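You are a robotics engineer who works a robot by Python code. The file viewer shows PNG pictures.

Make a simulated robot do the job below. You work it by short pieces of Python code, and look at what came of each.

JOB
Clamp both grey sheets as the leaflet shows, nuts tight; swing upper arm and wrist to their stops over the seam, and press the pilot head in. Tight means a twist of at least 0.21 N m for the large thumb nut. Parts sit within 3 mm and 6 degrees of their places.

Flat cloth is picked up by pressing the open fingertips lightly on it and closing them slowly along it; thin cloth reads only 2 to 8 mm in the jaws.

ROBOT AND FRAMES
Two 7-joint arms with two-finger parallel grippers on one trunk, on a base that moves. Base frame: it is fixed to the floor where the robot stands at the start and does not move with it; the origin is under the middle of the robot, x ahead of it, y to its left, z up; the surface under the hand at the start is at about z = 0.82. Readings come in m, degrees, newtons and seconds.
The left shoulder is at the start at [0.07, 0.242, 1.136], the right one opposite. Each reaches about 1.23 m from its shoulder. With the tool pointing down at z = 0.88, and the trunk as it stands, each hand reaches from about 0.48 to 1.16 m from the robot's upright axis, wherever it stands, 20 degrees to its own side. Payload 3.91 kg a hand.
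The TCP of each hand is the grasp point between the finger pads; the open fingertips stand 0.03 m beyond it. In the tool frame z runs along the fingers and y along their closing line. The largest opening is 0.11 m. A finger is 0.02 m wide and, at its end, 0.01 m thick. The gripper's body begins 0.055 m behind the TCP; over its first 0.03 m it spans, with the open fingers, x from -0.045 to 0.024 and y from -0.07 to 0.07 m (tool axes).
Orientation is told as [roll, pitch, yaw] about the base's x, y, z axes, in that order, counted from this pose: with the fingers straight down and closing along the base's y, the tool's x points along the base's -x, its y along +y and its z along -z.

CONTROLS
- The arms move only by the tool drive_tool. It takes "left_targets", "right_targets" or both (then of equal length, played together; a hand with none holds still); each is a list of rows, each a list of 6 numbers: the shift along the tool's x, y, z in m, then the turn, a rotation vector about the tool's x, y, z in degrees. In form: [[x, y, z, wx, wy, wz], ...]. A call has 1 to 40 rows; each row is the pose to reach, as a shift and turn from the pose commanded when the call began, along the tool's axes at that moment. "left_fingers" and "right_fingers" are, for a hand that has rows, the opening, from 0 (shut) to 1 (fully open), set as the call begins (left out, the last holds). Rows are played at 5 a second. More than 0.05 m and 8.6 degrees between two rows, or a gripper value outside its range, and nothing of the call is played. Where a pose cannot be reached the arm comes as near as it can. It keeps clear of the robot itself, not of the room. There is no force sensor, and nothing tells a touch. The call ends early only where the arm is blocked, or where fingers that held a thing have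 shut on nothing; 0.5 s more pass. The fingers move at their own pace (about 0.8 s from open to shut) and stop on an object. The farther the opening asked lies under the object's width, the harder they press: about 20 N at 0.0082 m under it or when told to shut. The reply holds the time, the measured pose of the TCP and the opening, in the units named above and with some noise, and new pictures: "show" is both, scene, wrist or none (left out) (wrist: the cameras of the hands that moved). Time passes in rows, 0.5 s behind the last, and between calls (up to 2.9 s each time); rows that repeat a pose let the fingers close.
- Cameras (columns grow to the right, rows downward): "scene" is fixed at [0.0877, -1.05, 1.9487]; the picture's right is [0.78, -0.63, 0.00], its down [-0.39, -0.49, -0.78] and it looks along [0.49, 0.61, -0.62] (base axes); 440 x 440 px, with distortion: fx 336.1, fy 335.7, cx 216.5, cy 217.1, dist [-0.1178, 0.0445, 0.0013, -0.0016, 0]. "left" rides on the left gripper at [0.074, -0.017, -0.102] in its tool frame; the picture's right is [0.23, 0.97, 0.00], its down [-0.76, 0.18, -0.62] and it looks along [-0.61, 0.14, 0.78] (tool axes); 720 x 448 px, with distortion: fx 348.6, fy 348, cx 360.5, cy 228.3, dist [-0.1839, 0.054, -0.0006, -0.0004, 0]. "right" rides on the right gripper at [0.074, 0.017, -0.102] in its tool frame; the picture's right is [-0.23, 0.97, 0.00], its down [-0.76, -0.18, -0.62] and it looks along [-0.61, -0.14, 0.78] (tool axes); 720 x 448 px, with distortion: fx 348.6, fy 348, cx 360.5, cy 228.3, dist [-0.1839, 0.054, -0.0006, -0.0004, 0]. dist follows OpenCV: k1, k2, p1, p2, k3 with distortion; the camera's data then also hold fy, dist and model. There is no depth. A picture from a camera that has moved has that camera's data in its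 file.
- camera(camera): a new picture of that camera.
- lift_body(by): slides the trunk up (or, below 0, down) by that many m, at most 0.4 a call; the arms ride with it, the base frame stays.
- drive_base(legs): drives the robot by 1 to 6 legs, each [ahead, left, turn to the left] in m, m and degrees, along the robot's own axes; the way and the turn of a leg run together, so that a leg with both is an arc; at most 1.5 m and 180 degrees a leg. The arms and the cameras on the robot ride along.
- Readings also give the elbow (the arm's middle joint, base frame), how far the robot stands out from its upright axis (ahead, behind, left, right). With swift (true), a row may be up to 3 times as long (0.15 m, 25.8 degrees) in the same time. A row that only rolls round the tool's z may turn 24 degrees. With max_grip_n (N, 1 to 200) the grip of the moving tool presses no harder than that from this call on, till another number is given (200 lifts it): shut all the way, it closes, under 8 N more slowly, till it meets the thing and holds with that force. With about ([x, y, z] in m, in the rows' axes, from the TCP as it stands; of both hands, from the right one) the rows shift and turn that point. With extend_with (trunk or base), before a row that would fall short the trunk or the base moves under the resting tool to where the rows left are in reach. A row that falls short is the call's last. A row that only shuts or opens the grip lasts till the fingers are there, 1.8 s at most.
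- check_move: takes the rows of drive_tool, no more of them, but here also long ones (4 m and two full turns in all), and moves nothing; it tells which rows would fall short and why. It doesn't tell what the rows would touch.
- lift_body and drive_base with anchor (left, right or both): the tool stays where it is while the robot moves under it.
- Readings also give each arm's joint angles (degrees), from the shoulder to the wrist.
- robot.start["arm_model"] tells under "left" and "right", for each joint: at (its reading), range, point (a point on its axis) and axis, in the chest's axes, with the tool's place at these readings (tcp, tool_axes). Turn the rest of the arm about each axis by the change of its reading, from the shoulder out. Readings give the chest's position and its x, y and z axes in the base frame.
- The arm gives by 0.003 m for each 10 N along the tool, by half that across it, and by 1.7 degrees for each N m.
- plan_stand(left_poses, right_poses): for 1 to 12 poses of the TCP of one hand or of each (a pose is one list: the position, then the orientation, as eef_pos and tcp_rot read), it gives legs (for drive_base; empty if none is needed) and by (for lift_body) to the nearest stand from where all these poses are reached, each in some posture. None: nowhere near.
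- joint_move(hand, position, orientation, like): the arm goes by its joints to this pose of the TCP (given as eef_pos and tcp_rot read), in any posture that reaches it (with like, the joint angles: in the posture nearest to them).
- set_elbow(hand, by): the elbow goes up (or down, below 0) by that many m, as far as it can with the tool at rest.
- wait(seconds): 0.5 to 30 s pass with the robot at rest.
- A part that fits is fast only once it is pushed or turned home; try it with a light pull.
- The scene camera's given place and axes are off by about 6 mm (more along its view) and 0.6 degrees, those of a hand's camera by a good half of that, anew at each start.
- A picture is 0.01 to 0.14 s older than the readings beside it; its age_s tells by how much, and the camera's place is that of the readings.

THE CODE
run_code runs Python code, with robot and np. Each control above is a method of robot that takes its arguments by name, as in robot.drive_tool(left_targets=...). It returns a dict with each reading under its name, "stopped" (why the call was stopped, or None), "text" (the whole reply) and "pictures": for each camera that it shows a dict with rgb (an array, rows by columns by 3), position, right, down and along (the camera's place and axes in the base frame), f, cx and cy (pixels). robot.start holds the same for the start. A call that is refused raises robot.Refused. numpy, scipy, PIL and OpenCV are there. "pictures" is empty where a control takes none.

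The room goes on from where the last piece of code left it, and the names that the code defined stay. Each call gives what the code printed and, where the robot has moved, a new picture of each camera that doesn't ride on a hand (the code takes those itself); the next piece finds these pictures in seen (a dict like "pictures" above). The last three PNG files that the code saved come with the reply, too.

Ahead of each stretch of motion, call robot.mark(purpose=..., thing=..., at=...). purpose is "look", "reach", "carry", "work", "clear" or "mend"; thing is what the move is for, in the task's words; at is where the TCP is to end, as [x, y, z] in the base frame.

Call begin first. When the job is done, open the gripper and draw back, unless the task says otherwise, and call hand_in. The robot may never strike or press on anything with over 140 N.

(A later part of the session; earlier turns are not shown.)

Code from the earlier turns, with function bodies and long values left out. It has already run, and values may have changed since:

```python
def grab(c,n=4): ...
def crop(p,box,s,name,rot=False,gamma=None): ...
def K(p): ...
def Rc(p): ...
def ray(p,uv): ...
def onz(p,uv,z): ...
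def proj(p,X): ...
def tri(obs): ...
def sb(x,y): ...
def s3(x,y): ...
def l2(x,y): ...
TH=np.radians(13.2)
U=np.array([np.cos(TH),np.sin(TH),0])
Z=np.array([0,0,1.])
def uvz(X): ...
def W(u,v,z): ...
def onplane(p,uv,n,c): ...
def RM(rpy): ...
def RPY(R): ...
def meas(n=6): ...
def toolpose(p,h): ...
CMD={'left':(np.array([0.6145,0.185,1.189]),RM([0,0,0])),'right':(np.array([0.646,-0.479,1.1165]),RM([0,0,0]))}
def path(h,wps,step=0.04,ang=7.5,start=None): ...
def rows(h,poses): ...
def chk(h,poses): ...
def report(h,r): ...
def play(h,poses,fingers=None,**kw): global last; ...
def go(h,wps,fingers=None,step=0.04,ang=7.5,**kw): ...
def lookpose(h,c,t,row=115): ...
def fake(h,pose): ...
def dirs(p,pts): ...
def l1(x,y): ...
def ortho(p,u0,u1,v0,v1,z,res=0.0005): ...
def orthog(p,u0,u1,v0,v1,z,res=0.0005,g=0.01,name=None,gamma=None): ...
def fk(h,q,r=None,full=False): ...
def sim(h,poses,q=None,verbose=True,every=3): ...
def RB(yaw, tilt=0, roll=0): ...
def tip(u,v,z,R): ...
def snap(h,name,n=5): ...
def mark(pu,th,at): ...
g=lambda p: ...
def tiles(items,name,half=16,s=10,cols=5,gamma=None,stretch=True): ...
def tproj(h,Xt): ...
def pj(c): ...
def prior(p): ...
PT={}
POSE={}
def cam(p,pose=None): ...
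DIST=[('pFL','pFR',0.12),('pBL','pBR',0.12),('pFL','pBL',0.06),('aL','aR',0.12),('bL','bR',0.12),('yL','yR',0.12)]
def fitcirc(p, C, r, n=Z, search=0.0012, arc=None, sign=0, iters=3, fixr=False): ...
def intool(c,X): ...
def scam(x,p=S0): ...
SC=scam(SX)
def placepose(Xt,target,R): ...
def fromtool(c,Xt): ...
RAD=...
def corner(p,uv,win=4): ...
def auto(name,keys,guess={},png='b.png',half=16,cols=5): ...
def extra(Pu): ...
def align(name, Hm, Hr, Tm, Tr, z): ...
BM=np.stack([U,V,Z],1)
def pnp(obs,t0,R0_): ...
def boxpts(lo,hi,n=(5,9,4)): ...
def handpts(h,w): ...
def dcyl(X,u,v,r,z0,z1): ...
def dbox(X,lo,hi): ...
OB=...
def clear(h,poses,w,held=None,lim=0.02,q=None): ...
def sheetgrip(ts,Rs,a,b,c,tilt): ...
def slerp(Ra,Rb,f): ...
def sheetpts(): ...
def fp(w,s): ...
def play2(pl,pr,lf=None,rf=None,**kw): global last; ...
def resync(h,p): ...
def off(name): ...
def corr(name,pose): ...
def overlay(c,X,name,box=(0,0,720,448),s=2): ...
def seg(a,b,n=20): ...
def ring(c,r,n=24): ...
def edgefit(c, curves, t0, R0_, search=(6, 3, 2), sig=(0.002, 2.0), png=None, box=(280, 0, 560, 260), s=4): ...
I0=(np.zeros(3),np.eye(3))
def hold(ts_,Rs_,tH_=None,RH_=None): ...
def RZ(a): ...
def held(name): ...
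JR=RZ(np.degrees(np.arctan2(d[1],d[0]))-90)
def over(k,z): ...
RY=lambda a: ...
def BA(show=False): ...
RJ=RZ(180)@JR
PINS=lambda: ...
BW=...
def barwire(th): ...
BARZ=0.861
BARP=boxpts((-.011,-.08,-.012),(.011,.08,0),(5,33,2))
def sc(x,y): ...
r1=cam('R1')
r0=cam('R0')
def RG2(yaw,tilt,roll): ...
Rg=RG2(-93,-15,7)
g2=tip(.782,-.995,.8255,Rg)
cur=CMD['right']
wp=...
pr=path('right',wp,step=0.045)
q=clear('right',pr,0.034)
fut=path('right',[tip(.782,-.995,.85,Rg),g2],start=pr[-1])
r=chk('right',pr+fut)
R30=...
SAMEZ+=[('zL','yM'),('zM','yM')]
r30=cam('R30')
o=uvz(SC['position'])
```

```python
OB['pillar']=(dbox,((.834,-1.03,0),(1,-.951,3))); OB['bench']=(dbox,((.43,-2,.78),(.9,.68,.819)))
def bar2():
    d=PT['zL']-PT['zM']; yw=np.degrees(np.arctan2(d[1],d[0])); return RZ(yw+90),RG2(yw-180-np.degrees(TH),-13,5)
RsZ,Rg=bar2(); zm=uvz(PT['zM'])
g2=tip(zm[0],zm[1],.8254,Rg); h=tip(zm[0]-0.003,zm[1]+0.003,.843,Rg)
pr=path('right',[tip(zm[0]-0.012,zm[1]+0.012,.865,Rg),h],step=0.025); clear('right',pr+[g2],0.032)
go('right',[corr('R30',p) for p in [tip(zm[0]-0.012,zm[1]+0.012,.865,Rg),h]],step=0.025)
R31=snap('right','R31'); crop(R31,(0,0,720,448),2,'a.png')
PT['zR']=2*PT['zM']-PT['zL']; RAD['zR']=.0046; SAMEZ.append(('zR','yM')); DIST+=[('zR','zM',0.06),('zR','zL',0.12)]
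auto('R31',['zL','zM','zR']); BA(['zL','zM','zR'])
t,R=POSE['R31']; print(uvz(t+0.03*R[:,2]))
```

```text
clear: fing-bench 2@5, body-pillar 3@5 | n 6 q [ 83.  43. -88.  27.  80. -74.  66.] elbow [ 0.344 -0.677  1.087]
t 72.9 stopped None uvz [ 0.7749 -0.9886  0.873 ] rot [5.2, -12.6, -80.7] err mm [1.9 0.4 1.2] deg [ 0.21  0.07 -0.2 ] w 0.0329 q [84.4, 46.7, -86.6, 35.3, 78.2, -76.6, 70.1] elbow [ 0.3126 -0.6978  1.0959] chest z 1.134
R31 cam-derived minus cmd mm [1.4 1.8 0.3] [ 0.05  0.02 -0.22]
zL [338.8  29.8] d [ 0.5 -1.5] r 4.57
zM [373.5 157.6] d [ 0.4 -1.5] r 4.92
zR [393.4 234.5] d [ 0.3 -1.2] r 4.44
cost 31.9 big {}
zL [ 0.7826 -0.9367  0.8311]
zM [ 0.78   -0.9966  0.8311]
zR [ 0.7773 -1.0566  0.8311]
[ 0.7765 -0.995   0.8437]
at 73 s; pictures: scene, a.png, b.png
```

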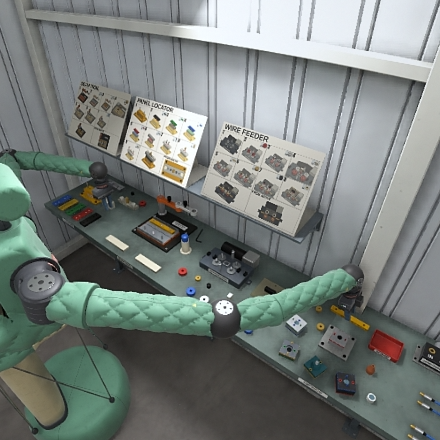

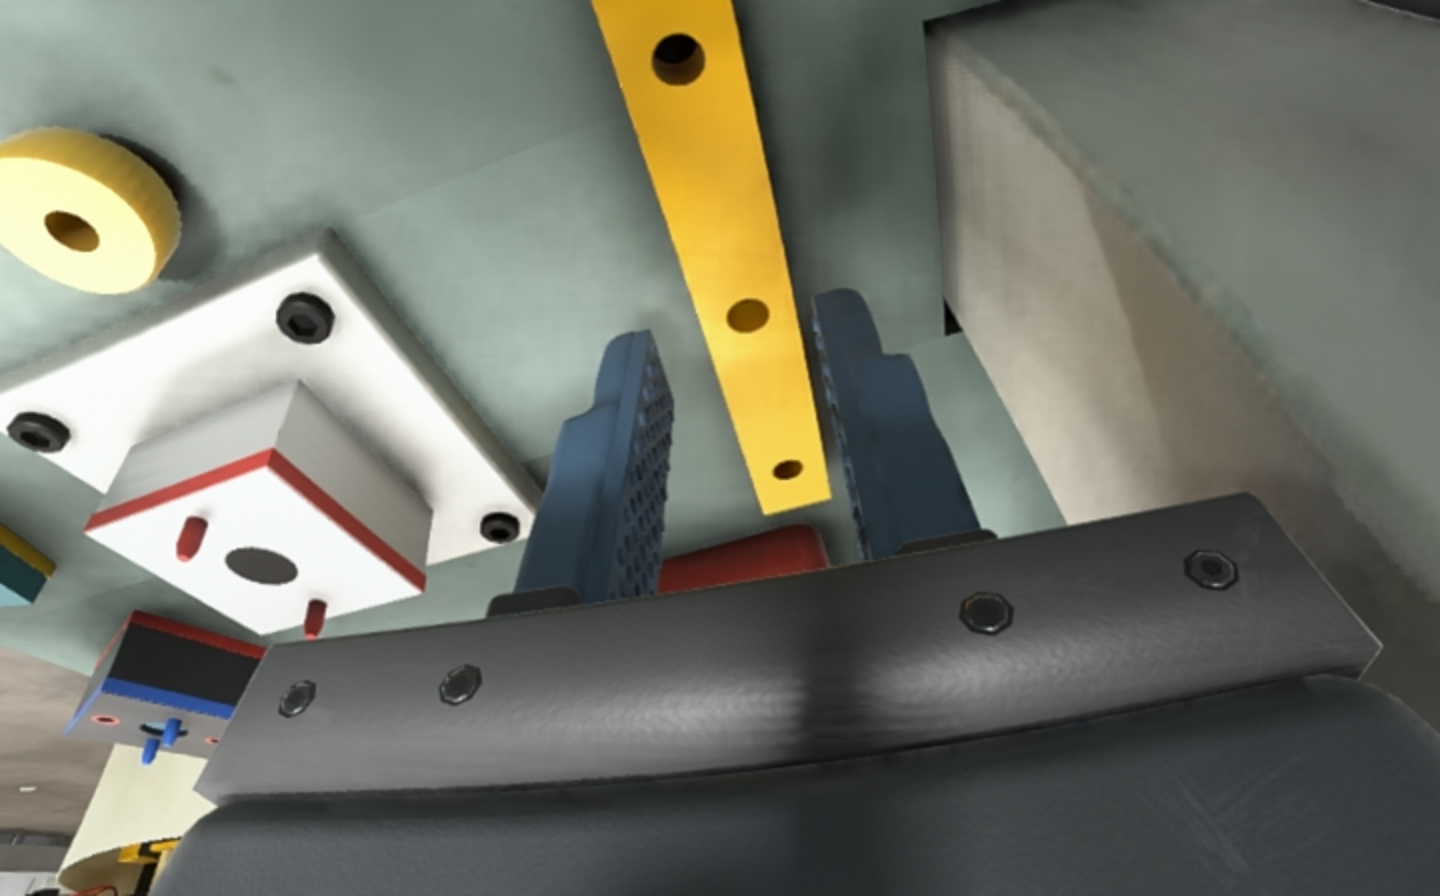

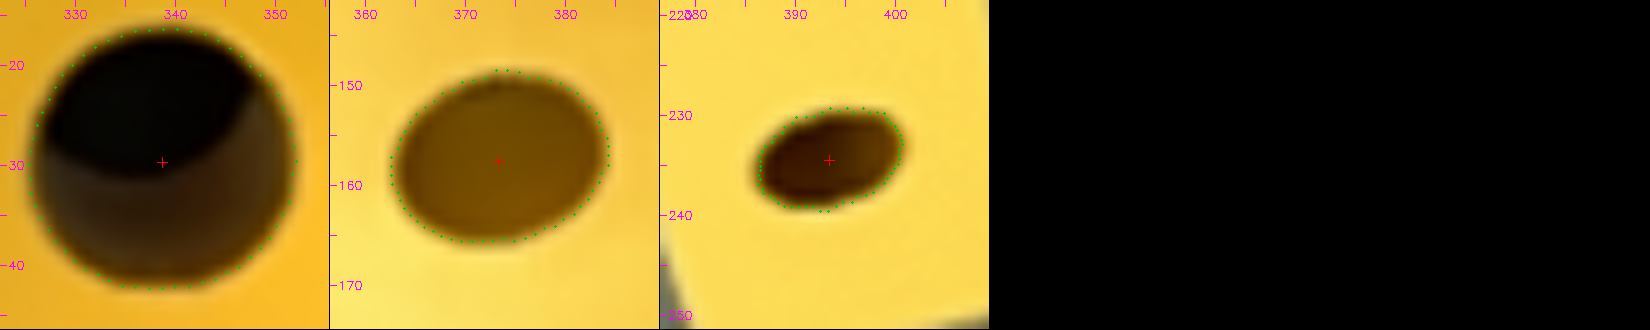

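```python
auto('R30',['nR'],{'nR':l2(418,208)}); auto('R31',['nR'],{'nR':l2(72,231)}); BA(['nR'])
RsZ,Rg=bar2(); zm=uvz(PT['zM']); g2=tip(zm[0]-0.0007,zm[1]-0.001,.8250,Rg)
go('right',[corr('R31',g2)],step=0.007)
R32=snap('right','R32'); auto('R32',['zL','zM','zR']); BA()
t,R=POSE['R32']; e=RsZ.T@(t+0.03*R[:,2]-PT['zM']); print('tip in bar',e)
if abs(e[0])<0.003 and -0.0085<e[2]<-0.0045:
    play('right',[CMD['right']],fingers=0)
    R33=snap('right','R33')
    Rr=RY(0)
    tH0=R.T@(PT['zM']+Z*0.001-t); tH0[1]=0; RH0=(RB(-90,-13)).T@RZ(180)@BM
    HY=[(ring((0,-.06,0),.0046,36),0),(ring((0,0,0),.0049,36),0),(ring((0,.06,0),.0046,36),0)]
    tH,RH=edgefit(cam(R33,I0),HY,tH0,RH0,search=(5,2,1.5),sig=(0.001,0.5),png='c.png',box=(240,0,520,290))
    print('tip in bar',RH.T@(np.array([0,0,.03])-tH),'y axis',RH.T[:,1])
```

```text
nR [208.3 103.9] d [-0.2 -0.3] r 4.31
nR [ 36.  115.6] d [-8.6 -0.2] r 4.43
cost 31.9 big {}
nR [ 0.6664 -0.9207  0.8363]
t 74.6 stopped None uvz [ 0.776  -0.9918  0.8562] rot [4.8, -13.1, -80.0] err mm [ 0.2 -0.3  3.2] deg [-0.12  0.32  0.2 ] w 0.0329 q [84.1, 45.6, -89.1, 32.9, 80.1, -74.8, 68.7] elbow [ 0.3225 -0.6955  1.0951] chest z 1.1343
R32 cam-derived minus cmd mm [ 0.3 -0.3  1.6] [-0.3   0.27  0.19]
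zL [339.7  41. ] d [2.7 1.3] r 4.61
zM [376.3 179.7] d [1.9 0.8] r 4.98
zR [395.9 256.6] d [1.6 0.5] r 4.51
cost 32.3 big {}
tip in bar [ 0.0024  0.0016 -0.0054]
t 75.4 stopped None uvz [ 0.7758 -0.9922  0.8561] rot [4.7, -13.1, -80.0] err mm [ 0.  -0.6  3.1] deg [-0.13  0.42  0.18] w 0.0226 q [84.1, 45.4, -89.1, 32.6, 80.1, -75.0, 68.5] elbow [ 0.3259 -0.6903  1.0928] chest z 1.1343
R33 cam-derived minus cmd mm [-0.6  0.5  1.5] [-0.22  0.38  0.04]
edgefit n 108 rms 0.26 shift [0.4 0.1 0.6] [ 2.57  0.16 -0.34]
tip in bar [-0.0001  0.0018 -0.0055] y axis [-0.999  -0.0043  0.0451]
at 75 s; pictures: scene, b.png, c.png
```

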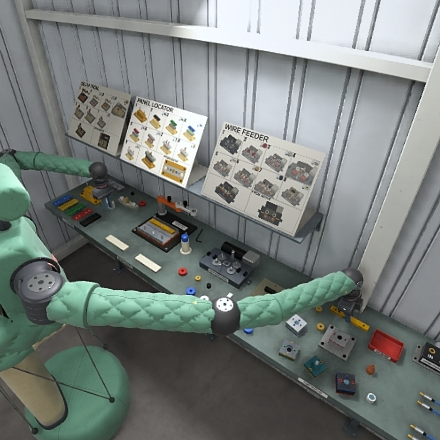

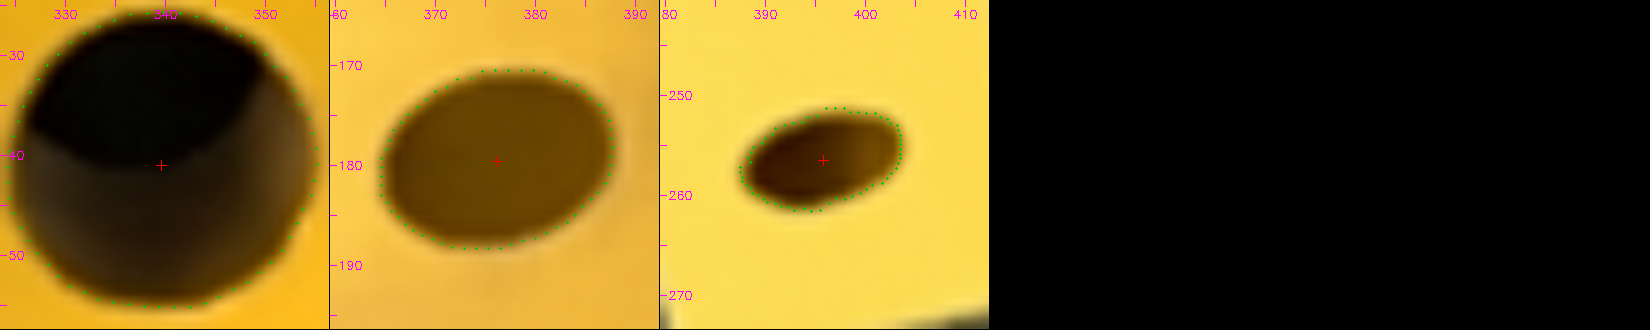

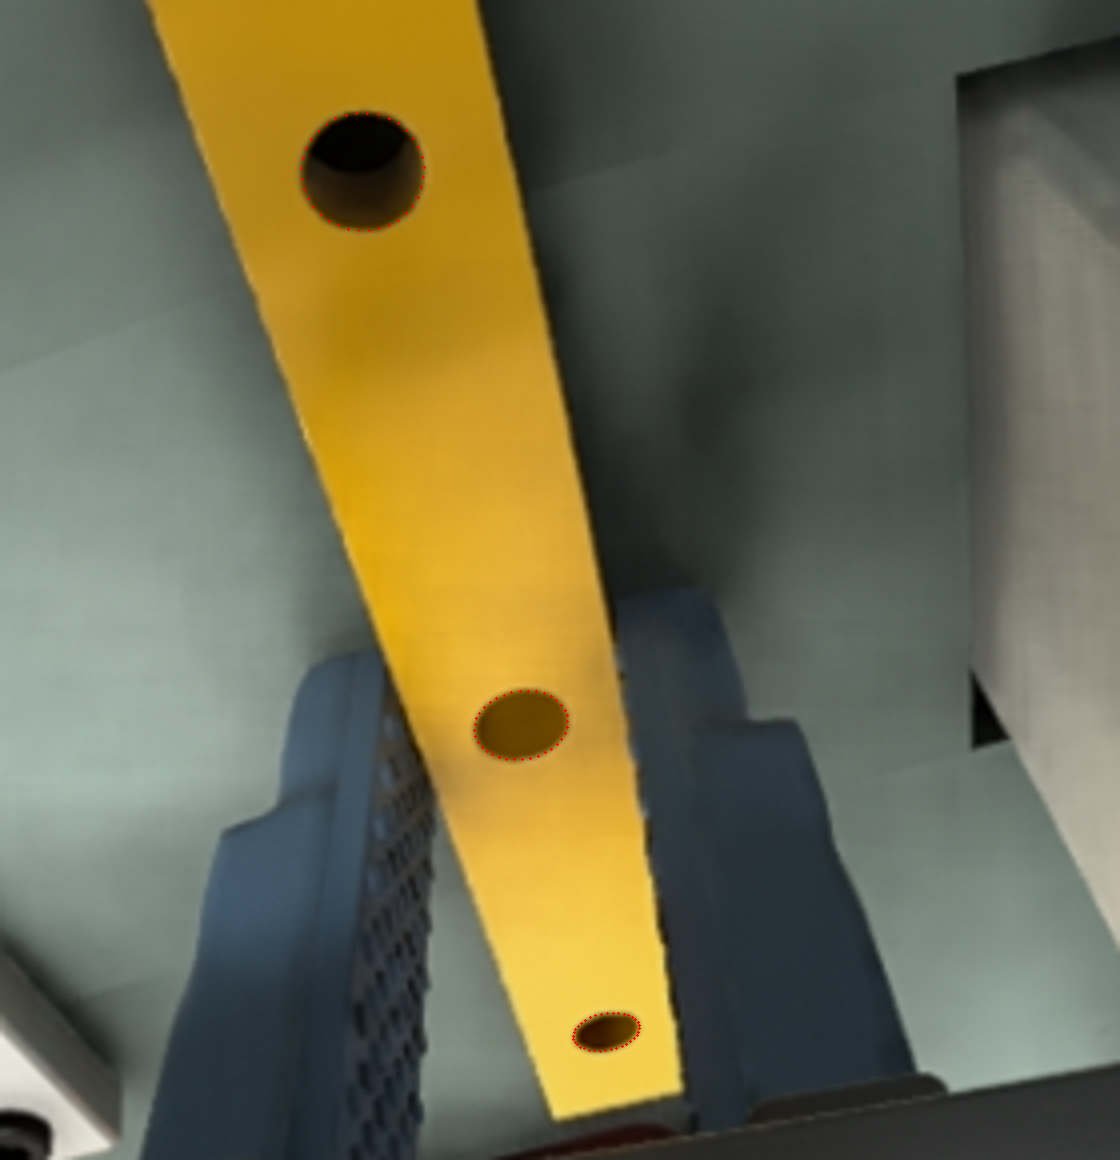

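```python
cur=CMD['right']; mark('carry','second yellow clamp bar',hold(over('sF',BARZ),RJ)[0])
go('right',[(cur[0]+W(-0.005,0.002,0.016),cur[1],0.008),(cur[0]+W(-0.02,0.02,0.045),cur[1])],step=0.02)
R34=snap('right','R34')
HY2=HY+[(seg((s*.011,-.065,0),(s*.011,-.02,0),20),0) for s in (1,-1)]+[(seg((-.009,.08,0),(.009,.08,0),10),0)]
tH,RH=edgefit(cam(R34,I0),HY,tH,RH,search=(5,2,1.5),sig=(0.001,3),png='c.png',box=(240,0,520,290))
print('tip in bar',RH.T@(np.array([0,0,.03])-tH),'y axis',RH.T[:,1])
```

```text
t 76.9 stopped None uvz [ 0.7565 -0.9713  0.8996] rot [4.8, -13.0, -80.0] err mm [0.7 0.3 1.6] deg [-0.02  0.34  0.2 ] w 0.0226 q [86.5, 51.7, -88.5, 45.6, 78.0, -79.1, 74.8] elbow [ 0.2752 -0.722   1.1173] chest z 1.1343
R34 cam-derived minus cmd mm [0.1 0.4 2.4] [-0.21  0.32  0.14]
edgefit n 108 rms 0.24 shift [ 0.1  0.  -0.1] [ 2.22  0.03 -0.49]
tip in bar [-0.0003  0.0019 -0.0055] y axis [-0.9964 -0.0048  0.0847]
at 77 s; pictures: scene, c.png
```

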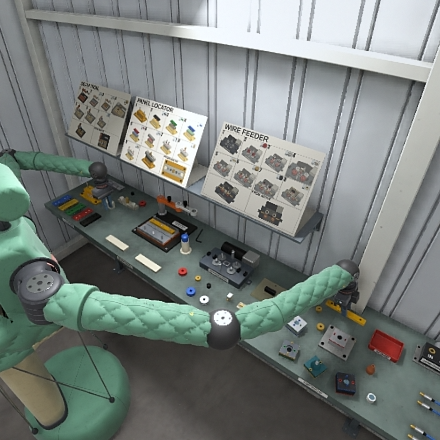

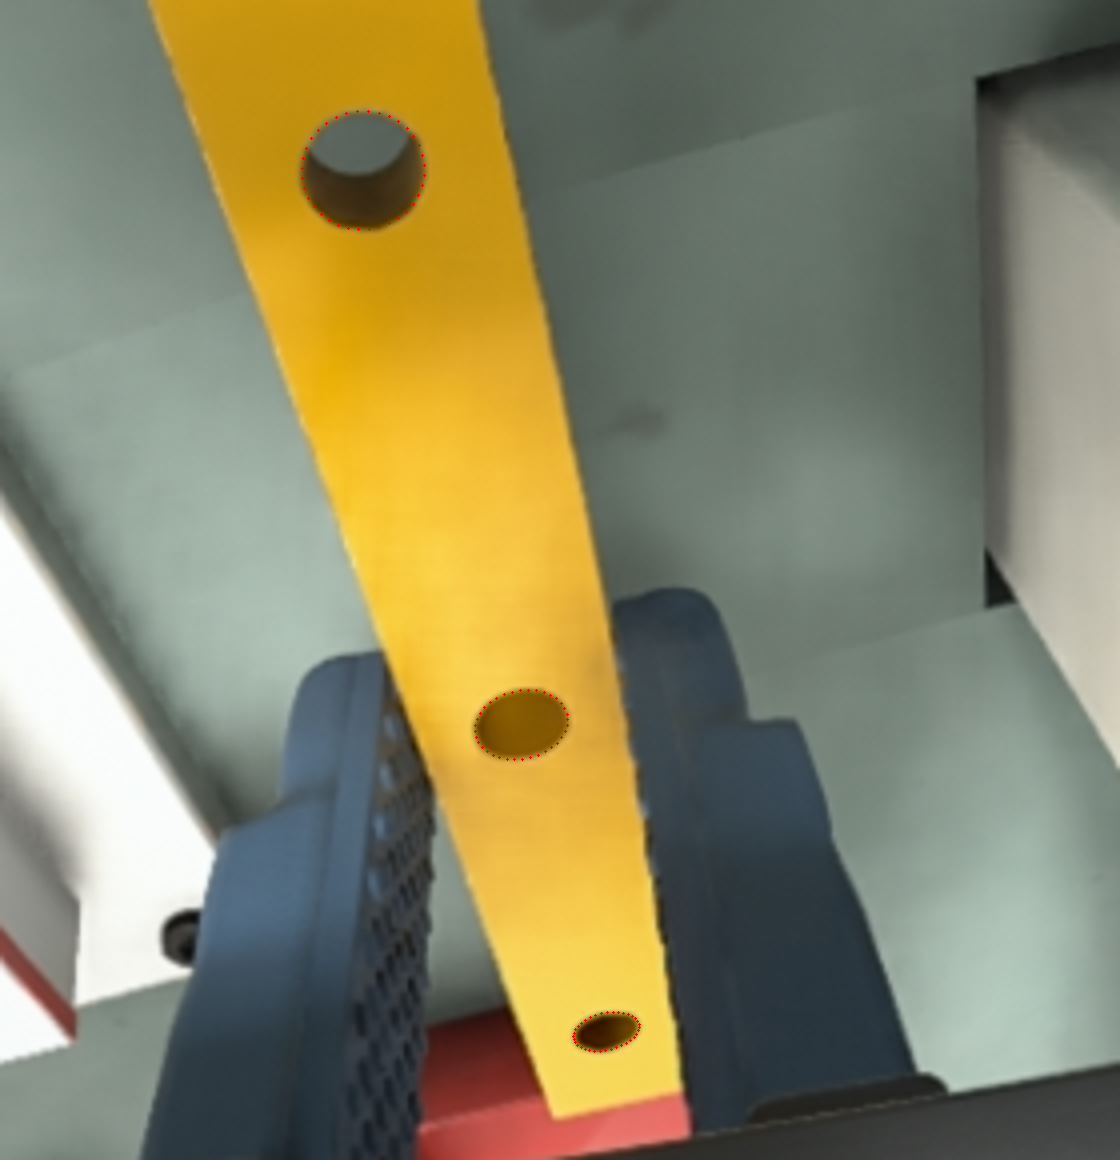

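```python
wp=[hold(W(0.71,-0.90,0.905),RJ),hold(W(0.585,-0.66,0.915),RJ),hold(W(0.565,-0.55,0.915),RJ),hold(W(0.57,-0.19,0.905),RJ),hold(over('sF',0.891)-U*0.018,RJ)]
pr=path('right',wp,step=0.042); clear('right',pr,0.023,held=tH+BARP@RH.T); r=chk('right',pr)
if 'every row' in r['text']:
    play('right',pr)
    R35=snap('right','R35'); crop(R35,(0,0,720,448),2,'a.png')
    tH,RH=edgefit(cam(R35,I0),HY,tH,RH,search=(3,1.5),sig=(0.0004,0.2))
    auto('R35',['sB','pBL','pFL','pBR']); BA(); held('R35')
```

```text
clear: held-sF 11@25, held-pFR 13@25, held-pFL 13@25, held-flF 14@25, fing-sF 16@25, fing-flF 17@25 | n 26 q [  86.   16.  -90.  111.   79. -103.  172.] elbow [ 0.502 -0.482  1.097]
every row is in reach
t 82.6 stopped None uvz [ 0.6233 -0.0325  0.9167] rot [5.0, -13.2, -77.4] err mm [1.1 2.9 2.1] deg [-0.05 -0.02  0.05] w 0.0226 q [87.0, 16.0, -90.3, 112.6, 79.9, -102.4, 172.7] elbow [ 0.5023 -0.4824  1.1083] chest z 1.136
R35 cam-derived minus cmd mm [-0.2  3.3  1.2] [-0.21  0.07  0.04]
edgefit n 108 rms 0.23 shift [-0.  -0.   0.1] [ 0.    0.04 -0.03]
sB [520.5 115.1] d [-1.3  1.9] r 3.14
Traceback (most recent call last):
  File "code58", line 8, in <module>
    auto('R35',['sB','pBL','pFL','pBR']); BA(); held('R35')
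    ~~~~^^^^^^^^^^^^^^^^^^^^^^^^^^^^^^^^
  File "code21", line 12, in auto
    C,r_,e=fitcirc(c,onz(c,uv,PT[k][2]),RAD[k],search=min(0.0014,RAD[k]*0.3)); uv=proj(c,C)[0]; its.append((c,uv,e)); print(k,np.round(uv,1),'d',np.round(uv-pr,1),'r',round(r_*1000,2))
           ~~~~~~~^^^^^^^^^^^^^^^^^^^^^^^^^^^^^^^^^^^^^^^^^^^^^^^^^^^^^^^^^^^
  File "code16", line 19, in fitcirc
    s=least_squares(lambda x:Wt*(np.linalg.norm(E-x[:2],axis=1)-(r if fixr else x[2]))/1e-4,[0,0,r],loss='cauchy',x_scale=1e-3)
  File "code16", line 19, in <lambda>
    s=least_squares(lambda x:Wt*(np.linalg.norm(E-x[:2],axis=1)-(r if fixr else x[2]))/1e-4,[0,0,r],loss='cauchy',x_scale=1e-3)
                                                ~^~~~~~
ValueError: operands could not be broadcast together with shapes (0,) (2,)
at 83 s; pictures: scene, a.png
```

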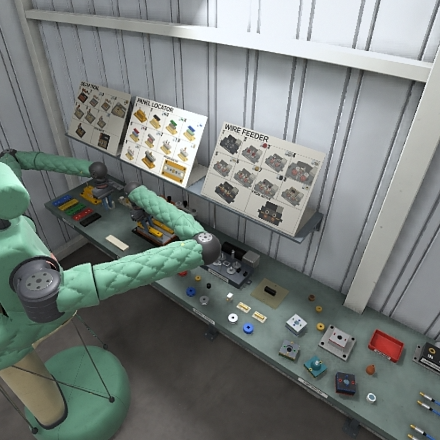

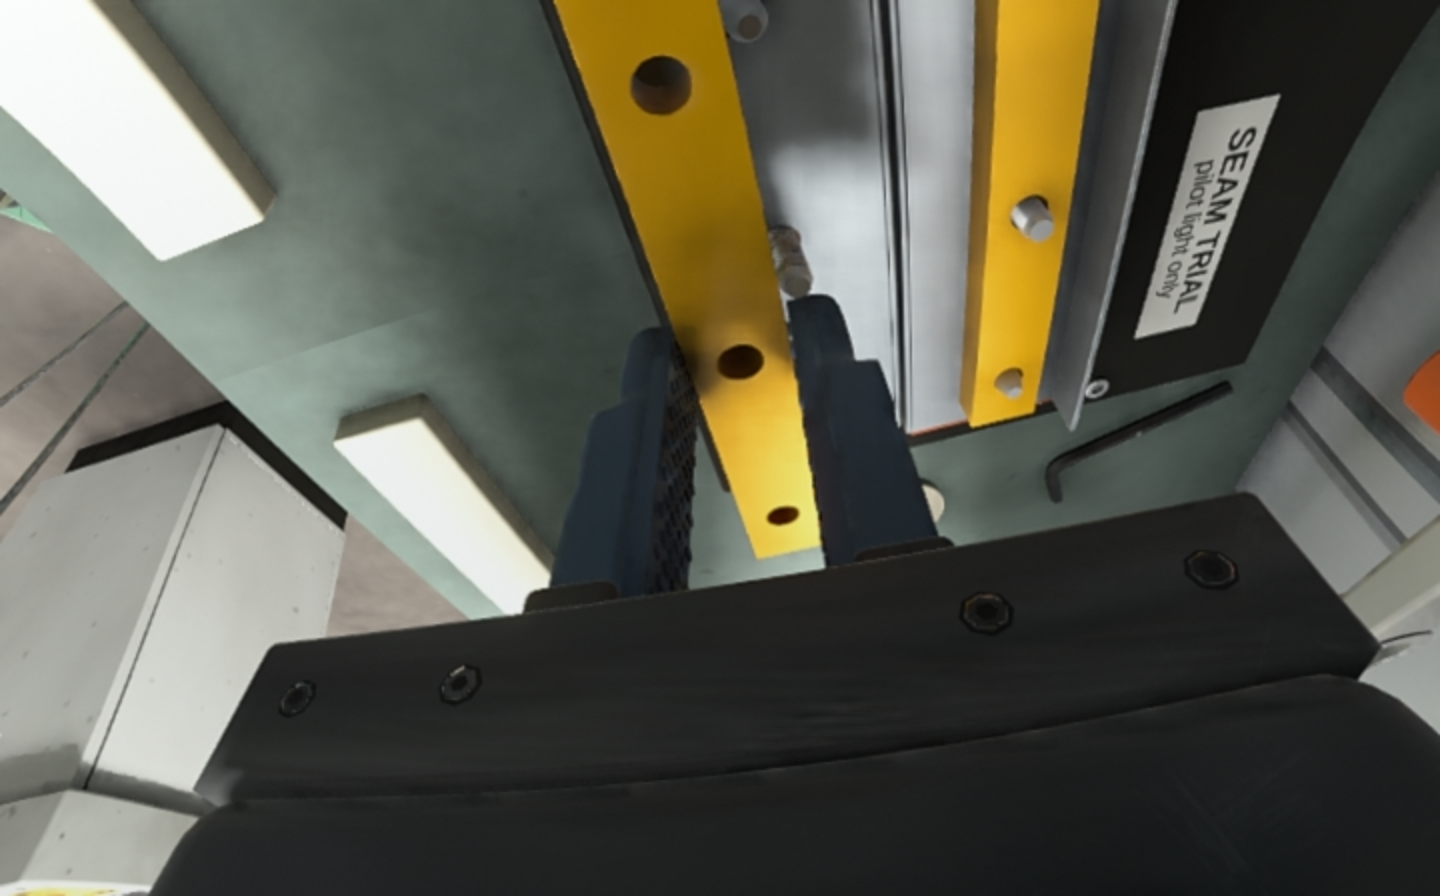

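```python
_auto=auto
def auto(name,keys,guess={},**kw):
    c=cam(name); ks=[]
    for k in keys:
        uv=guess[k] if k in guess else proj(c,PT[k])[0]
        if 3<uv[0]<716 and 0<uv[1]<440: ks.append(k)
    _auto(name,ks,guess,**kw)
auto('R35',['sB','pFL','pBR','BR','sF'],png='c.png'); BA(); held('R35')
go('right',[corr('R35',hold(over('sF',0.8845),RJ))],step=0.009)
R36=snap('right','R36'); auto('R36',['sB','pBR','BR']); BA(); a,b=held('R36')
if np.linalg.norm((a-PT['sF'])[:2])<0.003:
    go('right',[corr('R36',hold(over('sF',0.883),RJ)),corr('R36',hold(over('sF',0.875),RJ))],step=0.003)
    R37=snap('right','R37'); auto('R37',['sB','pBR','BR']); BA(); a,b=held('R37')
    edgefit(cam(R37,I0),HY,tH,RH,search=(3,1.5),sig=(0.001,0.5))
    overlay(cam('R37'),PINS(),'a.png',(240,0,600,300),4)
```

```text
sB [520.5 115.1] d [-1.3  1.9] r 3.14
pFL [374.3  13.1] d [-1.3  2.6] r 2.16
pBR [506.9 196.1] d [-1.1  1.1] r 2.21
BR [548.1 194. ] d [-1.   0.7] r 4.94
sF [398.2 143.3] d [-1.6  1.5] r 3.34
cost 33.9 big {}
held [ 0.6253 -0.0372  0.8922] ZYX [-179.92   -0.06    0.11] | sB [ 0.7024 -0.0403  0.8691] sF [ 0.6423 -0.0403  0.869 ]
t 84.2 stopped None uvz [ 0.6393 -0.0389  0.9094] rot [5.0, -13.3, -77.4] err mm [ 0.3 -0.5  2.5] deg [-0.26 -0.01  0.13] w 0.0226 q [86.6, 16.2, -90.6, 110.6, 78.9, -101.8, 170.5] elbow [ 0.5017 -0.4884  1.1049] chest z 1.1362
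R36 cam-derived minus cmd mm [0.4 1.2 0.7] [-0.3   0.05  0.14]
sB [495.3 120.2] d [-0.4 -0.5] r 3.04
pBR [486.4 205. ] d [-0.4 -0.1] r 2.2
BR [534.5 200.5] d [-0.4 -0.1] r 5.06
cost 34.1 big {}
held [ 0.6417 -0.0434  0.8846] ZYX [-179.92   -0.      0.06] | sB [ 0.7024 -0.0402  0.869 ] sF [ 0.6422 -0.0403  0.869 ]
at 84 s; pictures: scene, c.png, b.png
```

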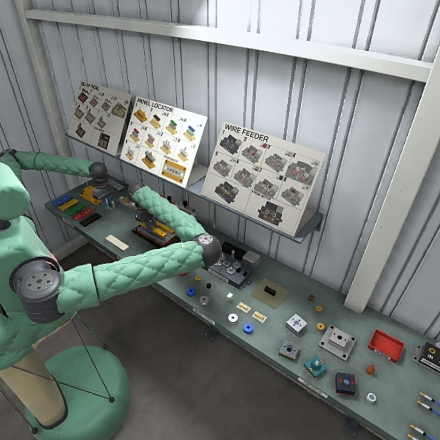

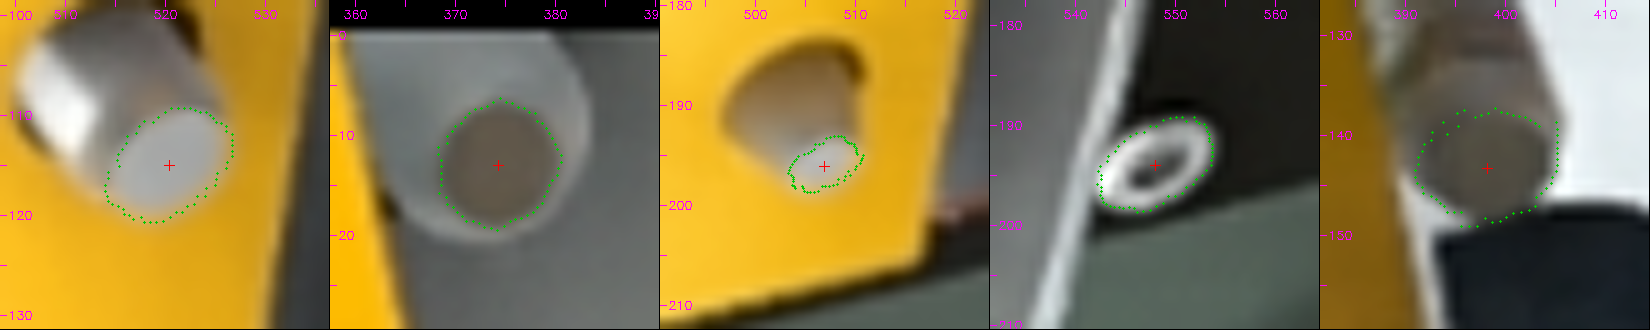

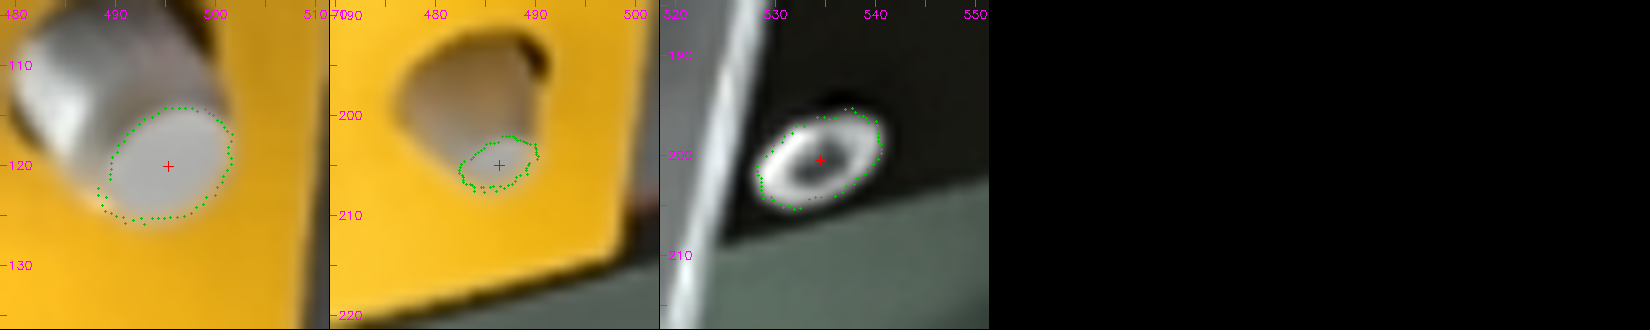

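```python
go('right',[corr('R36',hold(over('sF',0.883),RJ))],step=0.004)
R37=snap('right','R37'); auto('R37',['sB','pBR','BR']); BA(); a,b=held('R37')
if np.linalg.norm((a-PT['sF'])[:2])<0.0015:
    go('right',[corr('R37',hold(over('sF',0.875),RJ))],step=0.003)
    R38=snap('right','R38'); auto('R38',['sB','pBR','BR']); BA(); a,b=held('R38')
    edgefit(cam(R38,I0),HY,tH,RH,search=(3,1.5),sig=(0.001,0.5))
    overlay(cam('R38'),PINS(),'a.png',(240,0,600,300),4)
```

```text
t 84.8 stopped None uvz [ 0.6395 -0.0356  0.9065] rot [5.0, -13.3, -77.3] err mm [-0.2 -0.2  1.2] deg [-0.32 -0.02  0.31] w 0.0226 q [86.5, 15.9, -90.7, 110.4, 78.8, -101.8, 170.7] elbow [ 0.5002 -0.4828  1.1059] chest z 1.1362
R37 cam-derived minus cmd mm [ 1.  -0.   1.8] [-0.37 -0.    0.24]
sB [495.4 128.2] d [-0.   0.1] r 3.06
pBR [486.  210.5] d [-0.4 -0.1] r 2.24
BR [534.3 204.8] d [ 0. -0.] r 5.21
cost 34.5 big {}
held [ 0.6422 -0.0404  0.8829] ZYX [-179.9    -0.02    0.1 ] | sB [ 0.7024 -0.0402  0.869 ] sF [ 0.6423 -0.0403  0.869 ]
t 85.8 stopped None uvz [ 0.6411 -0.0347  0.8997] rot [5.0, -13.2, -77.5] err mm [1.4 0.5 2.3] deg [-0.33 -0.    0.21] w 0.0226 q [85.9, 15.9, -91.1, 110.2, 78.2, -101.5, 170.6] elbow [ 0.5028 -0.4811  1.0973] chest z 1.1362
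R38 cam-derived minus cmd mm [1.2 0.  0.1] [-0.57  0.07  0.24]
sB [502.1 138.9] d [ 1. -1.] r 3.01
pBR [490.8 220.9] d [ 0.4 -0.9] r 2.3
BR [538.6 212.5] d [ 0.2 -0.6] r 5.03
cost 35.1 big {}
held [ 0.6424 -0.0403  0.875 ] ZYX [-179.99   -0.02    0.08] | sB [ 0.7024 -0.0402  0.869 ] sF [ 0.6423 -0.0403  0.869 ]
edgefit n 108 rms 0.25 shift [ 0.1  0.  -0.1] [ 0.02  0.09 -0.02]
at 86 s; pictures: scene, b.png, a.png
```

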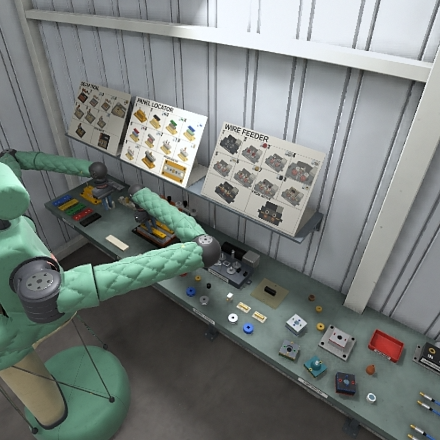

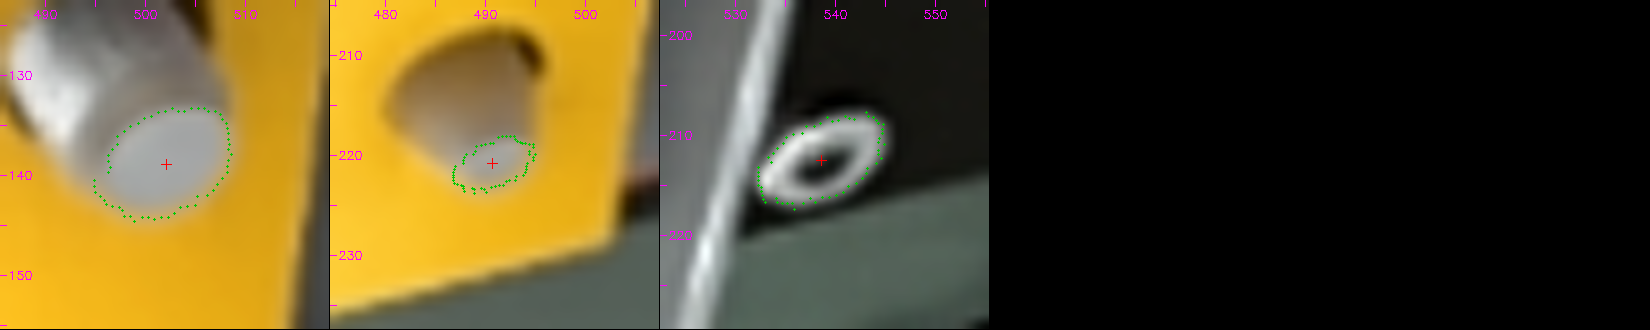

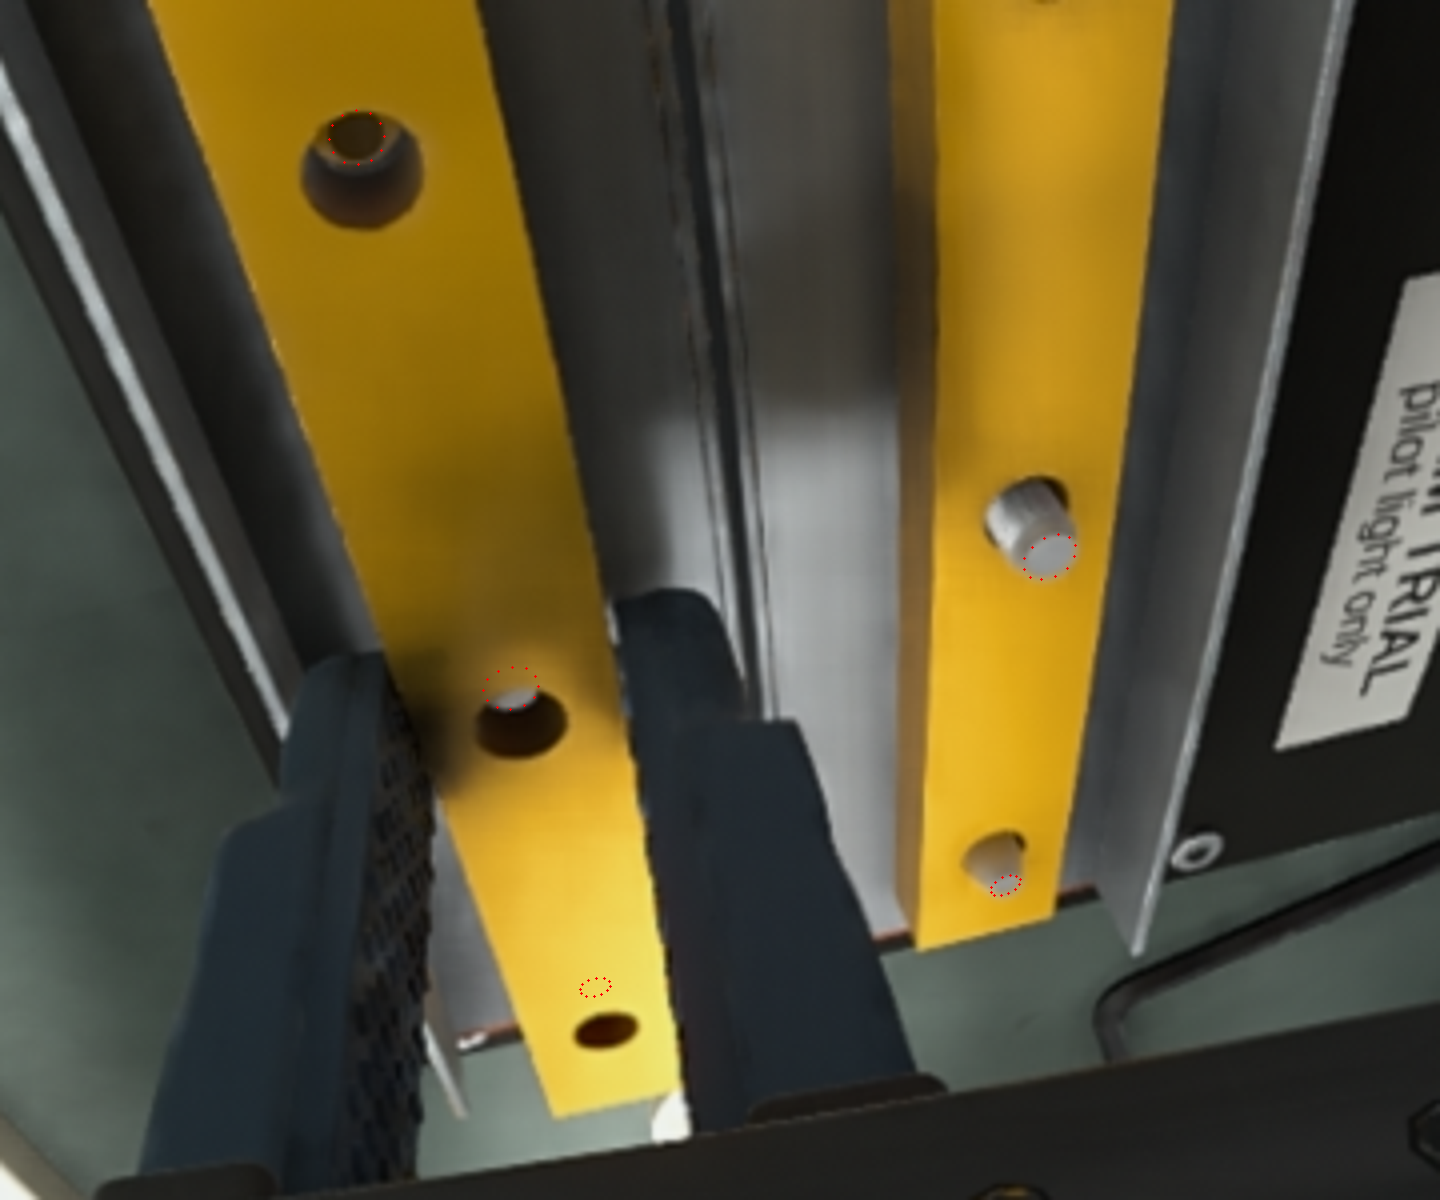

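```python
go('right',[corr('R38',hold(over('sF',BARZ-0.0003)+U*0.0002,RJ))],step=0.004)
R39=snap('right','R39'); auto('R39',['sB','pBR','BR']); BA(); a,b=held('R39')
if a[2]<BARZ+0.0015:
    cur=CMD['right']; mark('clear','second yellow clamp bar',cur[0]+Z*0.029)
    play('right',[(cur[0]+U*0.0005,cur[1])],fingers=0.24)
    go('right',[(cur[0]+Z*0.029+U*0.0005,cur[1],0.014)])
    R40=snap('right','R40'); auto('R40',['sB','pBR','BR','sF']); BA()
    overlay(cam('R40'),np.vstack([over('sB',BARZ)+BW@JR.T,over('sF',BARZ)+BW@JR.T]),'a.png',(240,0,600,300),4)
PT['nL']=onz(cam('L0'),(663.3,145.5),0.836); RAD['nL']=RAD['nR']=.0043; print(uvz(PT['nL']))
X,e=tri([(cam('L0'),(663.3,145.5)),(cam('R3'),l2(1299,236))]); print(uvz(X),e)
for a_ in [(1196,332),(1348,338),(1232,233)]: print(uvz(onz(cam('L0'),l2(*a_),0.83)))
X,e=tri([(cam('L0'),l2(1386,211)),(SC,(35+543/9-.45,160+250/9-.45))]); print('locator pin',uvz(X),e)
X,e=tri([(cam('L0'),l2(1077,291)),(cam('L10'),l2(170,357))]); print('cone',uvz(X),e)
X,e=tri([(cam('L0'),l2(1197,189)),(cam('R3'),l2(1380,157))]); print('screw',uvz(X),e)
```

```text
t 87.0 stopped None uvz [ 0.6394 -0.0364  0.8853] rot [5.3, -13.1, -77.9] err mm [-0.3 -1.1  2.2] deg [-0.25 -0.26 -0.11] w 0.0226 q [85.1, 16.0, -91.6, 110.4, 76.9, -100.8, 171.2] elbow [ 0.5004 -0.4817  1.089 ] chest z 1.1363
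R39 cam-derived minus cmd mm [-0.9  0.6  2.6] [-0.41 -0.33 -0.03]
sB [516.  156.4] d [-1.2 -0.6] r 3.01
pBR [501.7 237.7] d [-0.3 -0.8] r 2.34
BR [547.5 225. ] d [-0.9  0.1] r 5.45
cost 37.0 big {}
held [ 0.6416 -0.0402  0.862 ] ZYX [179.74   0.3   -0.13] | sB [ 0.7024 -0.0402  0.869 ] sF [ 0.6423 -0.0403  0.869 ]
t 87.6 stopped None uvz [ 0.6398 -0.0341  0.8853] rot [5.0, -12.8, -77.8] err mm [-0.4  1.2  2.2] deg [-0.02  0.09 -0.08] w 0.0261 q [84.9, 16.0, -91.5, 110.1, 77.1, -100.7, 170.8] elbow [ 0.5029 -0.4828  1.0888] chest z 1.1362
t 88.7 stopped None uvz [ 0.6401 -0.0344  0.914 ] rot [5.0, -12.7, -77.7] err mm [-0.2  0.9  1.9] deg [0.08 0.11 0.02] w 0.0261 q [86.9, 16.0, -90.2, 110.4, 79.6, -101.7, 170.9] elbow [ 0.5004 -0.4843  1.108 ] chest z 1.1349
R40 cam-derived minus cmd mm [0.3 0.7 2.2] [ 0.08  0.06 -0.05]
sB [488.7 120.1] d [ 0.2 -0.6] r 3.05
pBR [482.4 202.7] d [ 0.1 -0.4] r 2.23
BR [531.6 199.2] d [ 0.7 -0.5] r 5.1
sF [363.  151.4] d [ 0.2 -0.4] r 2.98
cost 37.5 big {}
[0.7562 0.5192 0.836 ]
[0.7557 0.5208 0.8343] [array([ 0.3, -0.7]), array([-0.3,  0.7])]
[0.7995 0.42   0.83  ]
[0.7998 0.5705 0.83  ]
[0.7162 0.417  0.83  ]
locator pin [0.673  0.4608 0.9008] [array([ 0., -0.]), array([-0.,  0.])]
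cone [0.7485 0.2792 0.8749] [array([0.5, 0.1]), array([-0. , -1.3])]
screw [0.6712 0.3375 0.8813] [array([ 0.2, -0.7]), array([-0.5,  0.9])]
at 89 s; pictures: scene, b.png, a.png
```

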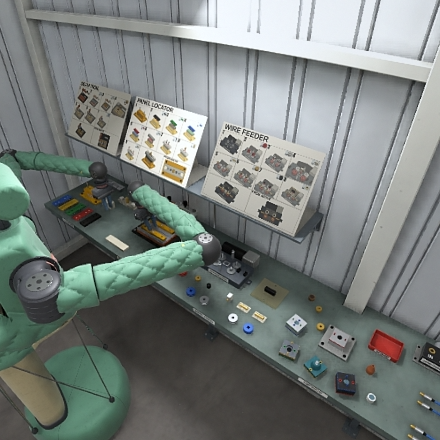

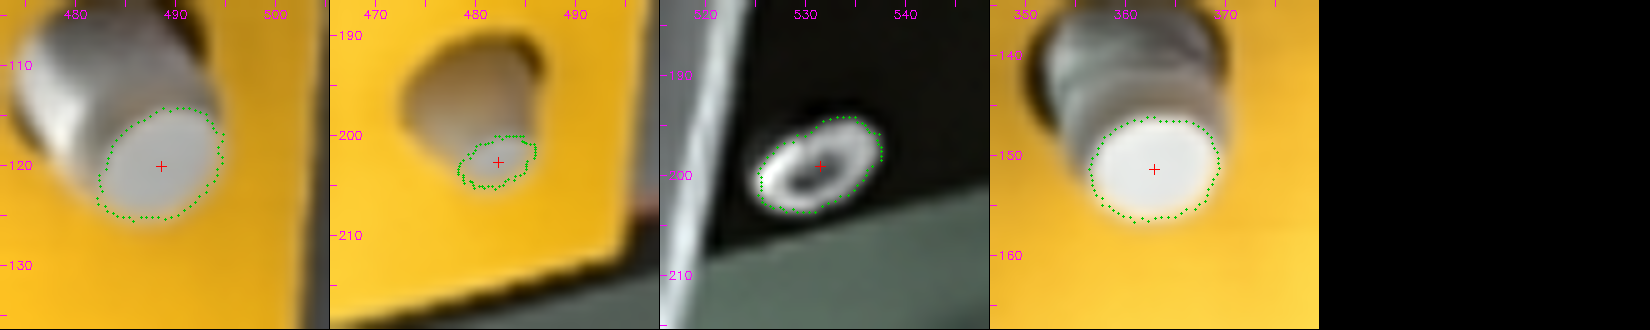

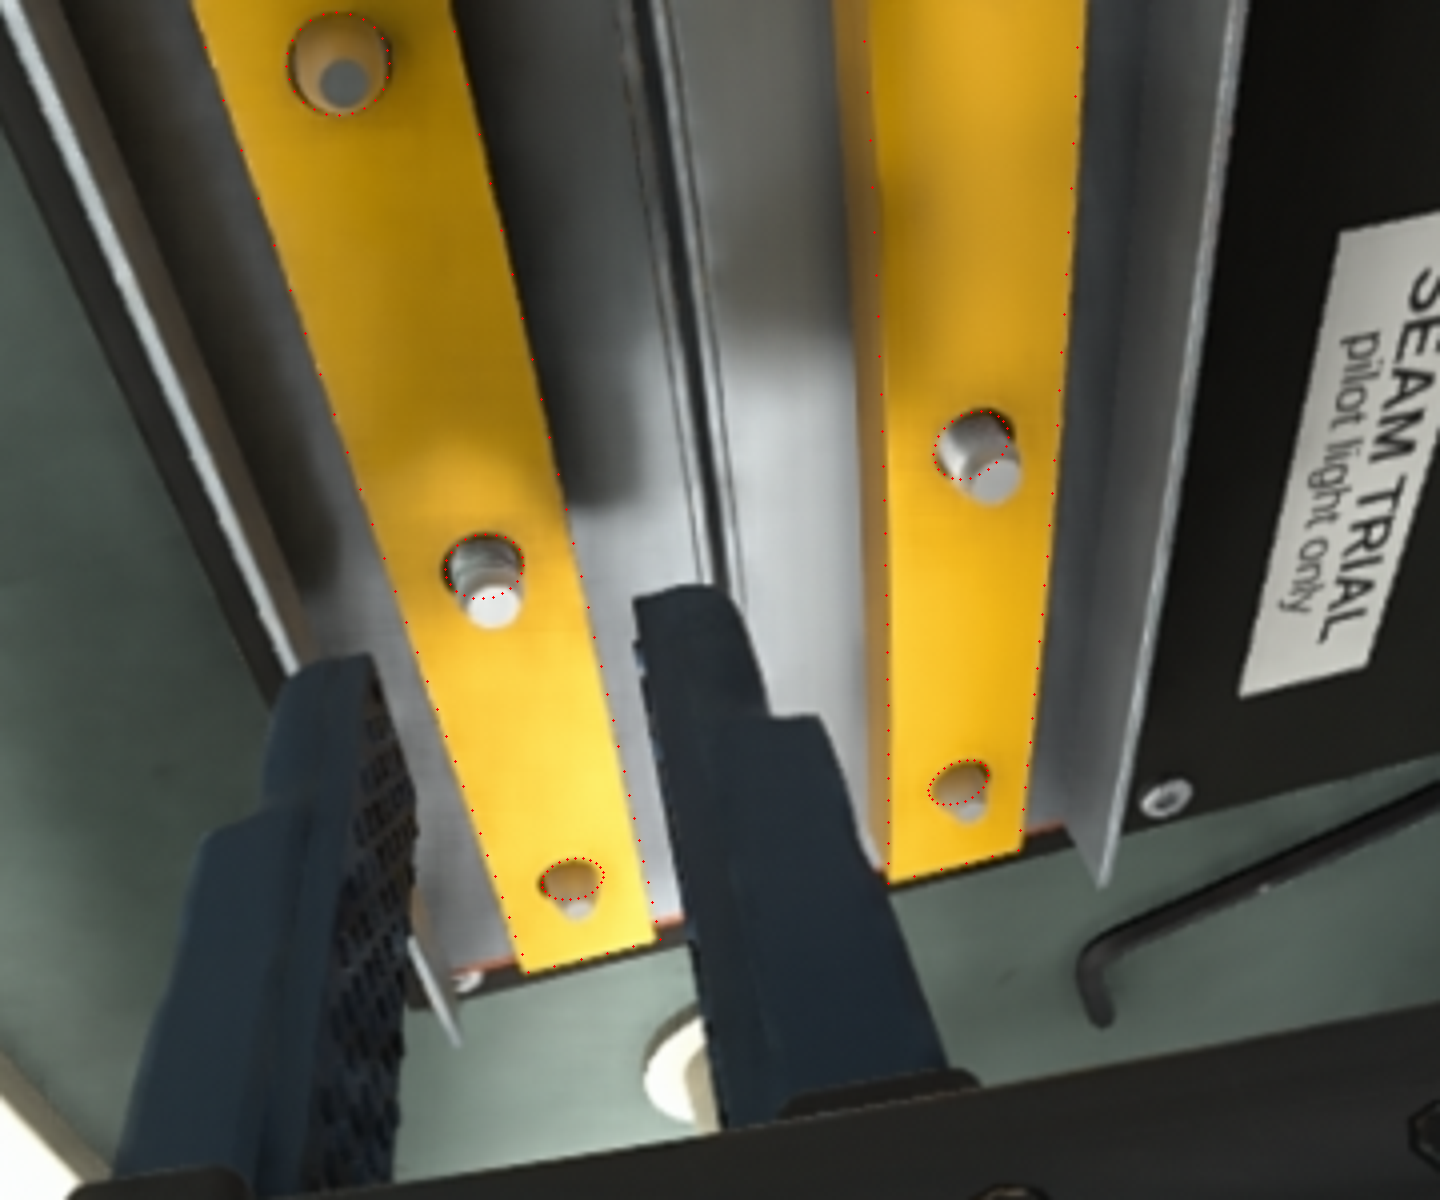

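```python
OB.pop('locator'); OB['barF']=(dbox,((.631,-.121,.84),(.654,.04,.861)))
OB.update(cone=(dcyl,(.7485,.279,.008,.82,.876)),conebar=(dbox,((.733,.205,.82),(.767,.355,.853))),sblock=(dbox,((.655,.32,.82),(.69,.40,.865))),screws=(dbox,((.664,.33,.82),(.679,.39,.883))),locb=(dbox,((.645,.43,.82),(.70,.585,.872))),locp=(dbox,((.62,.41,.82),(.72,.61,.835))),lpins=(dbox,((.668,.455,.82),(.678,.56,.903))),gauge=(dbox,((.79,.415,.82),(.835,.575,.838))),brk=(dbox,((.70,.62,1.05),(.9,.68,1.17))),plate=(dbox,((.595,-1.056,.81),(.707,-.945,.83))))
Rn=RB(90,0); nl=uvz(PT['nL']); nr=uvz(PT['nR'])
pl=path('left',[tip(0.645,0.265,0.892,RB(90,18)),tip(0.735,0.335,0.891,RB(90,20)),tip(0.754,0.44,0.884,RB(90,12)),tip(nl[0],nl[1],0.862,Rn)],step=0.02)
q=clear('left',pl,0.044); fl=path('left',[tip(nl[0],nl[1],0.825,Rn)],start=pl[-1]); clear('left',fl,0.044,q=q)
pr=path('right',[tip(0.605,-0.10,0.897,RB(-80,-8)),tip(0.565,-0.24,0.905,RB(-50,0)),tip(0.57,-0.60,0.91,RB(20,0)),tip(0.66,-0.88,0.89,RB(82,0)),tip(nr[0],nr[1],0.862,Rn)],step=0.042,ang=8.3)
q=clear('right',pr,0.044); fr=path('right',[tip(nr[0],nr[1],0.825,Rn)],start=pr[-1]); clear('right',fr,0.044,q=q)
a=chk('left',pl+fl);b=chk('right',pr+fr)
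```

```text
clear: fing-screws 10@7, forearm-shelf 10@14, neck-shelf 18@4 | n 19 q [ 88.  88. -93. 104. -92.  85. -60.] elbow [0.307 0.735 1.127]
clear: fing-gauge 2@0, fing-locp 4@0, fing-bench 6@0 | n 1 q [ 86.  87. -95. 104. -93.  81. -60.] elbow [0.311 0.734 1.124]
clear:  | n 25 q [  83.   61.  -85.   60.   88.  -87. -105.] elbow [ 0.194 -0.758  1.108]
clear: fing-bench 6@0, fing-plate 14@0 | n 1 q [  81.   61.  -86.   59.   88.  -84. -105.] elbow [ 0.196 -0.757  1.095]
every row is in reach
right hand would fall short: row 25, 26 (row 25: joint 6, 7 at its end (1 is at the shoulder); short by 0.004 m and 67.0 degrees; another posture of the arm reaches the last pose; with extend_with the robot looks for a place from which the rows are in reach)
at 89 s; pictures: scene
```

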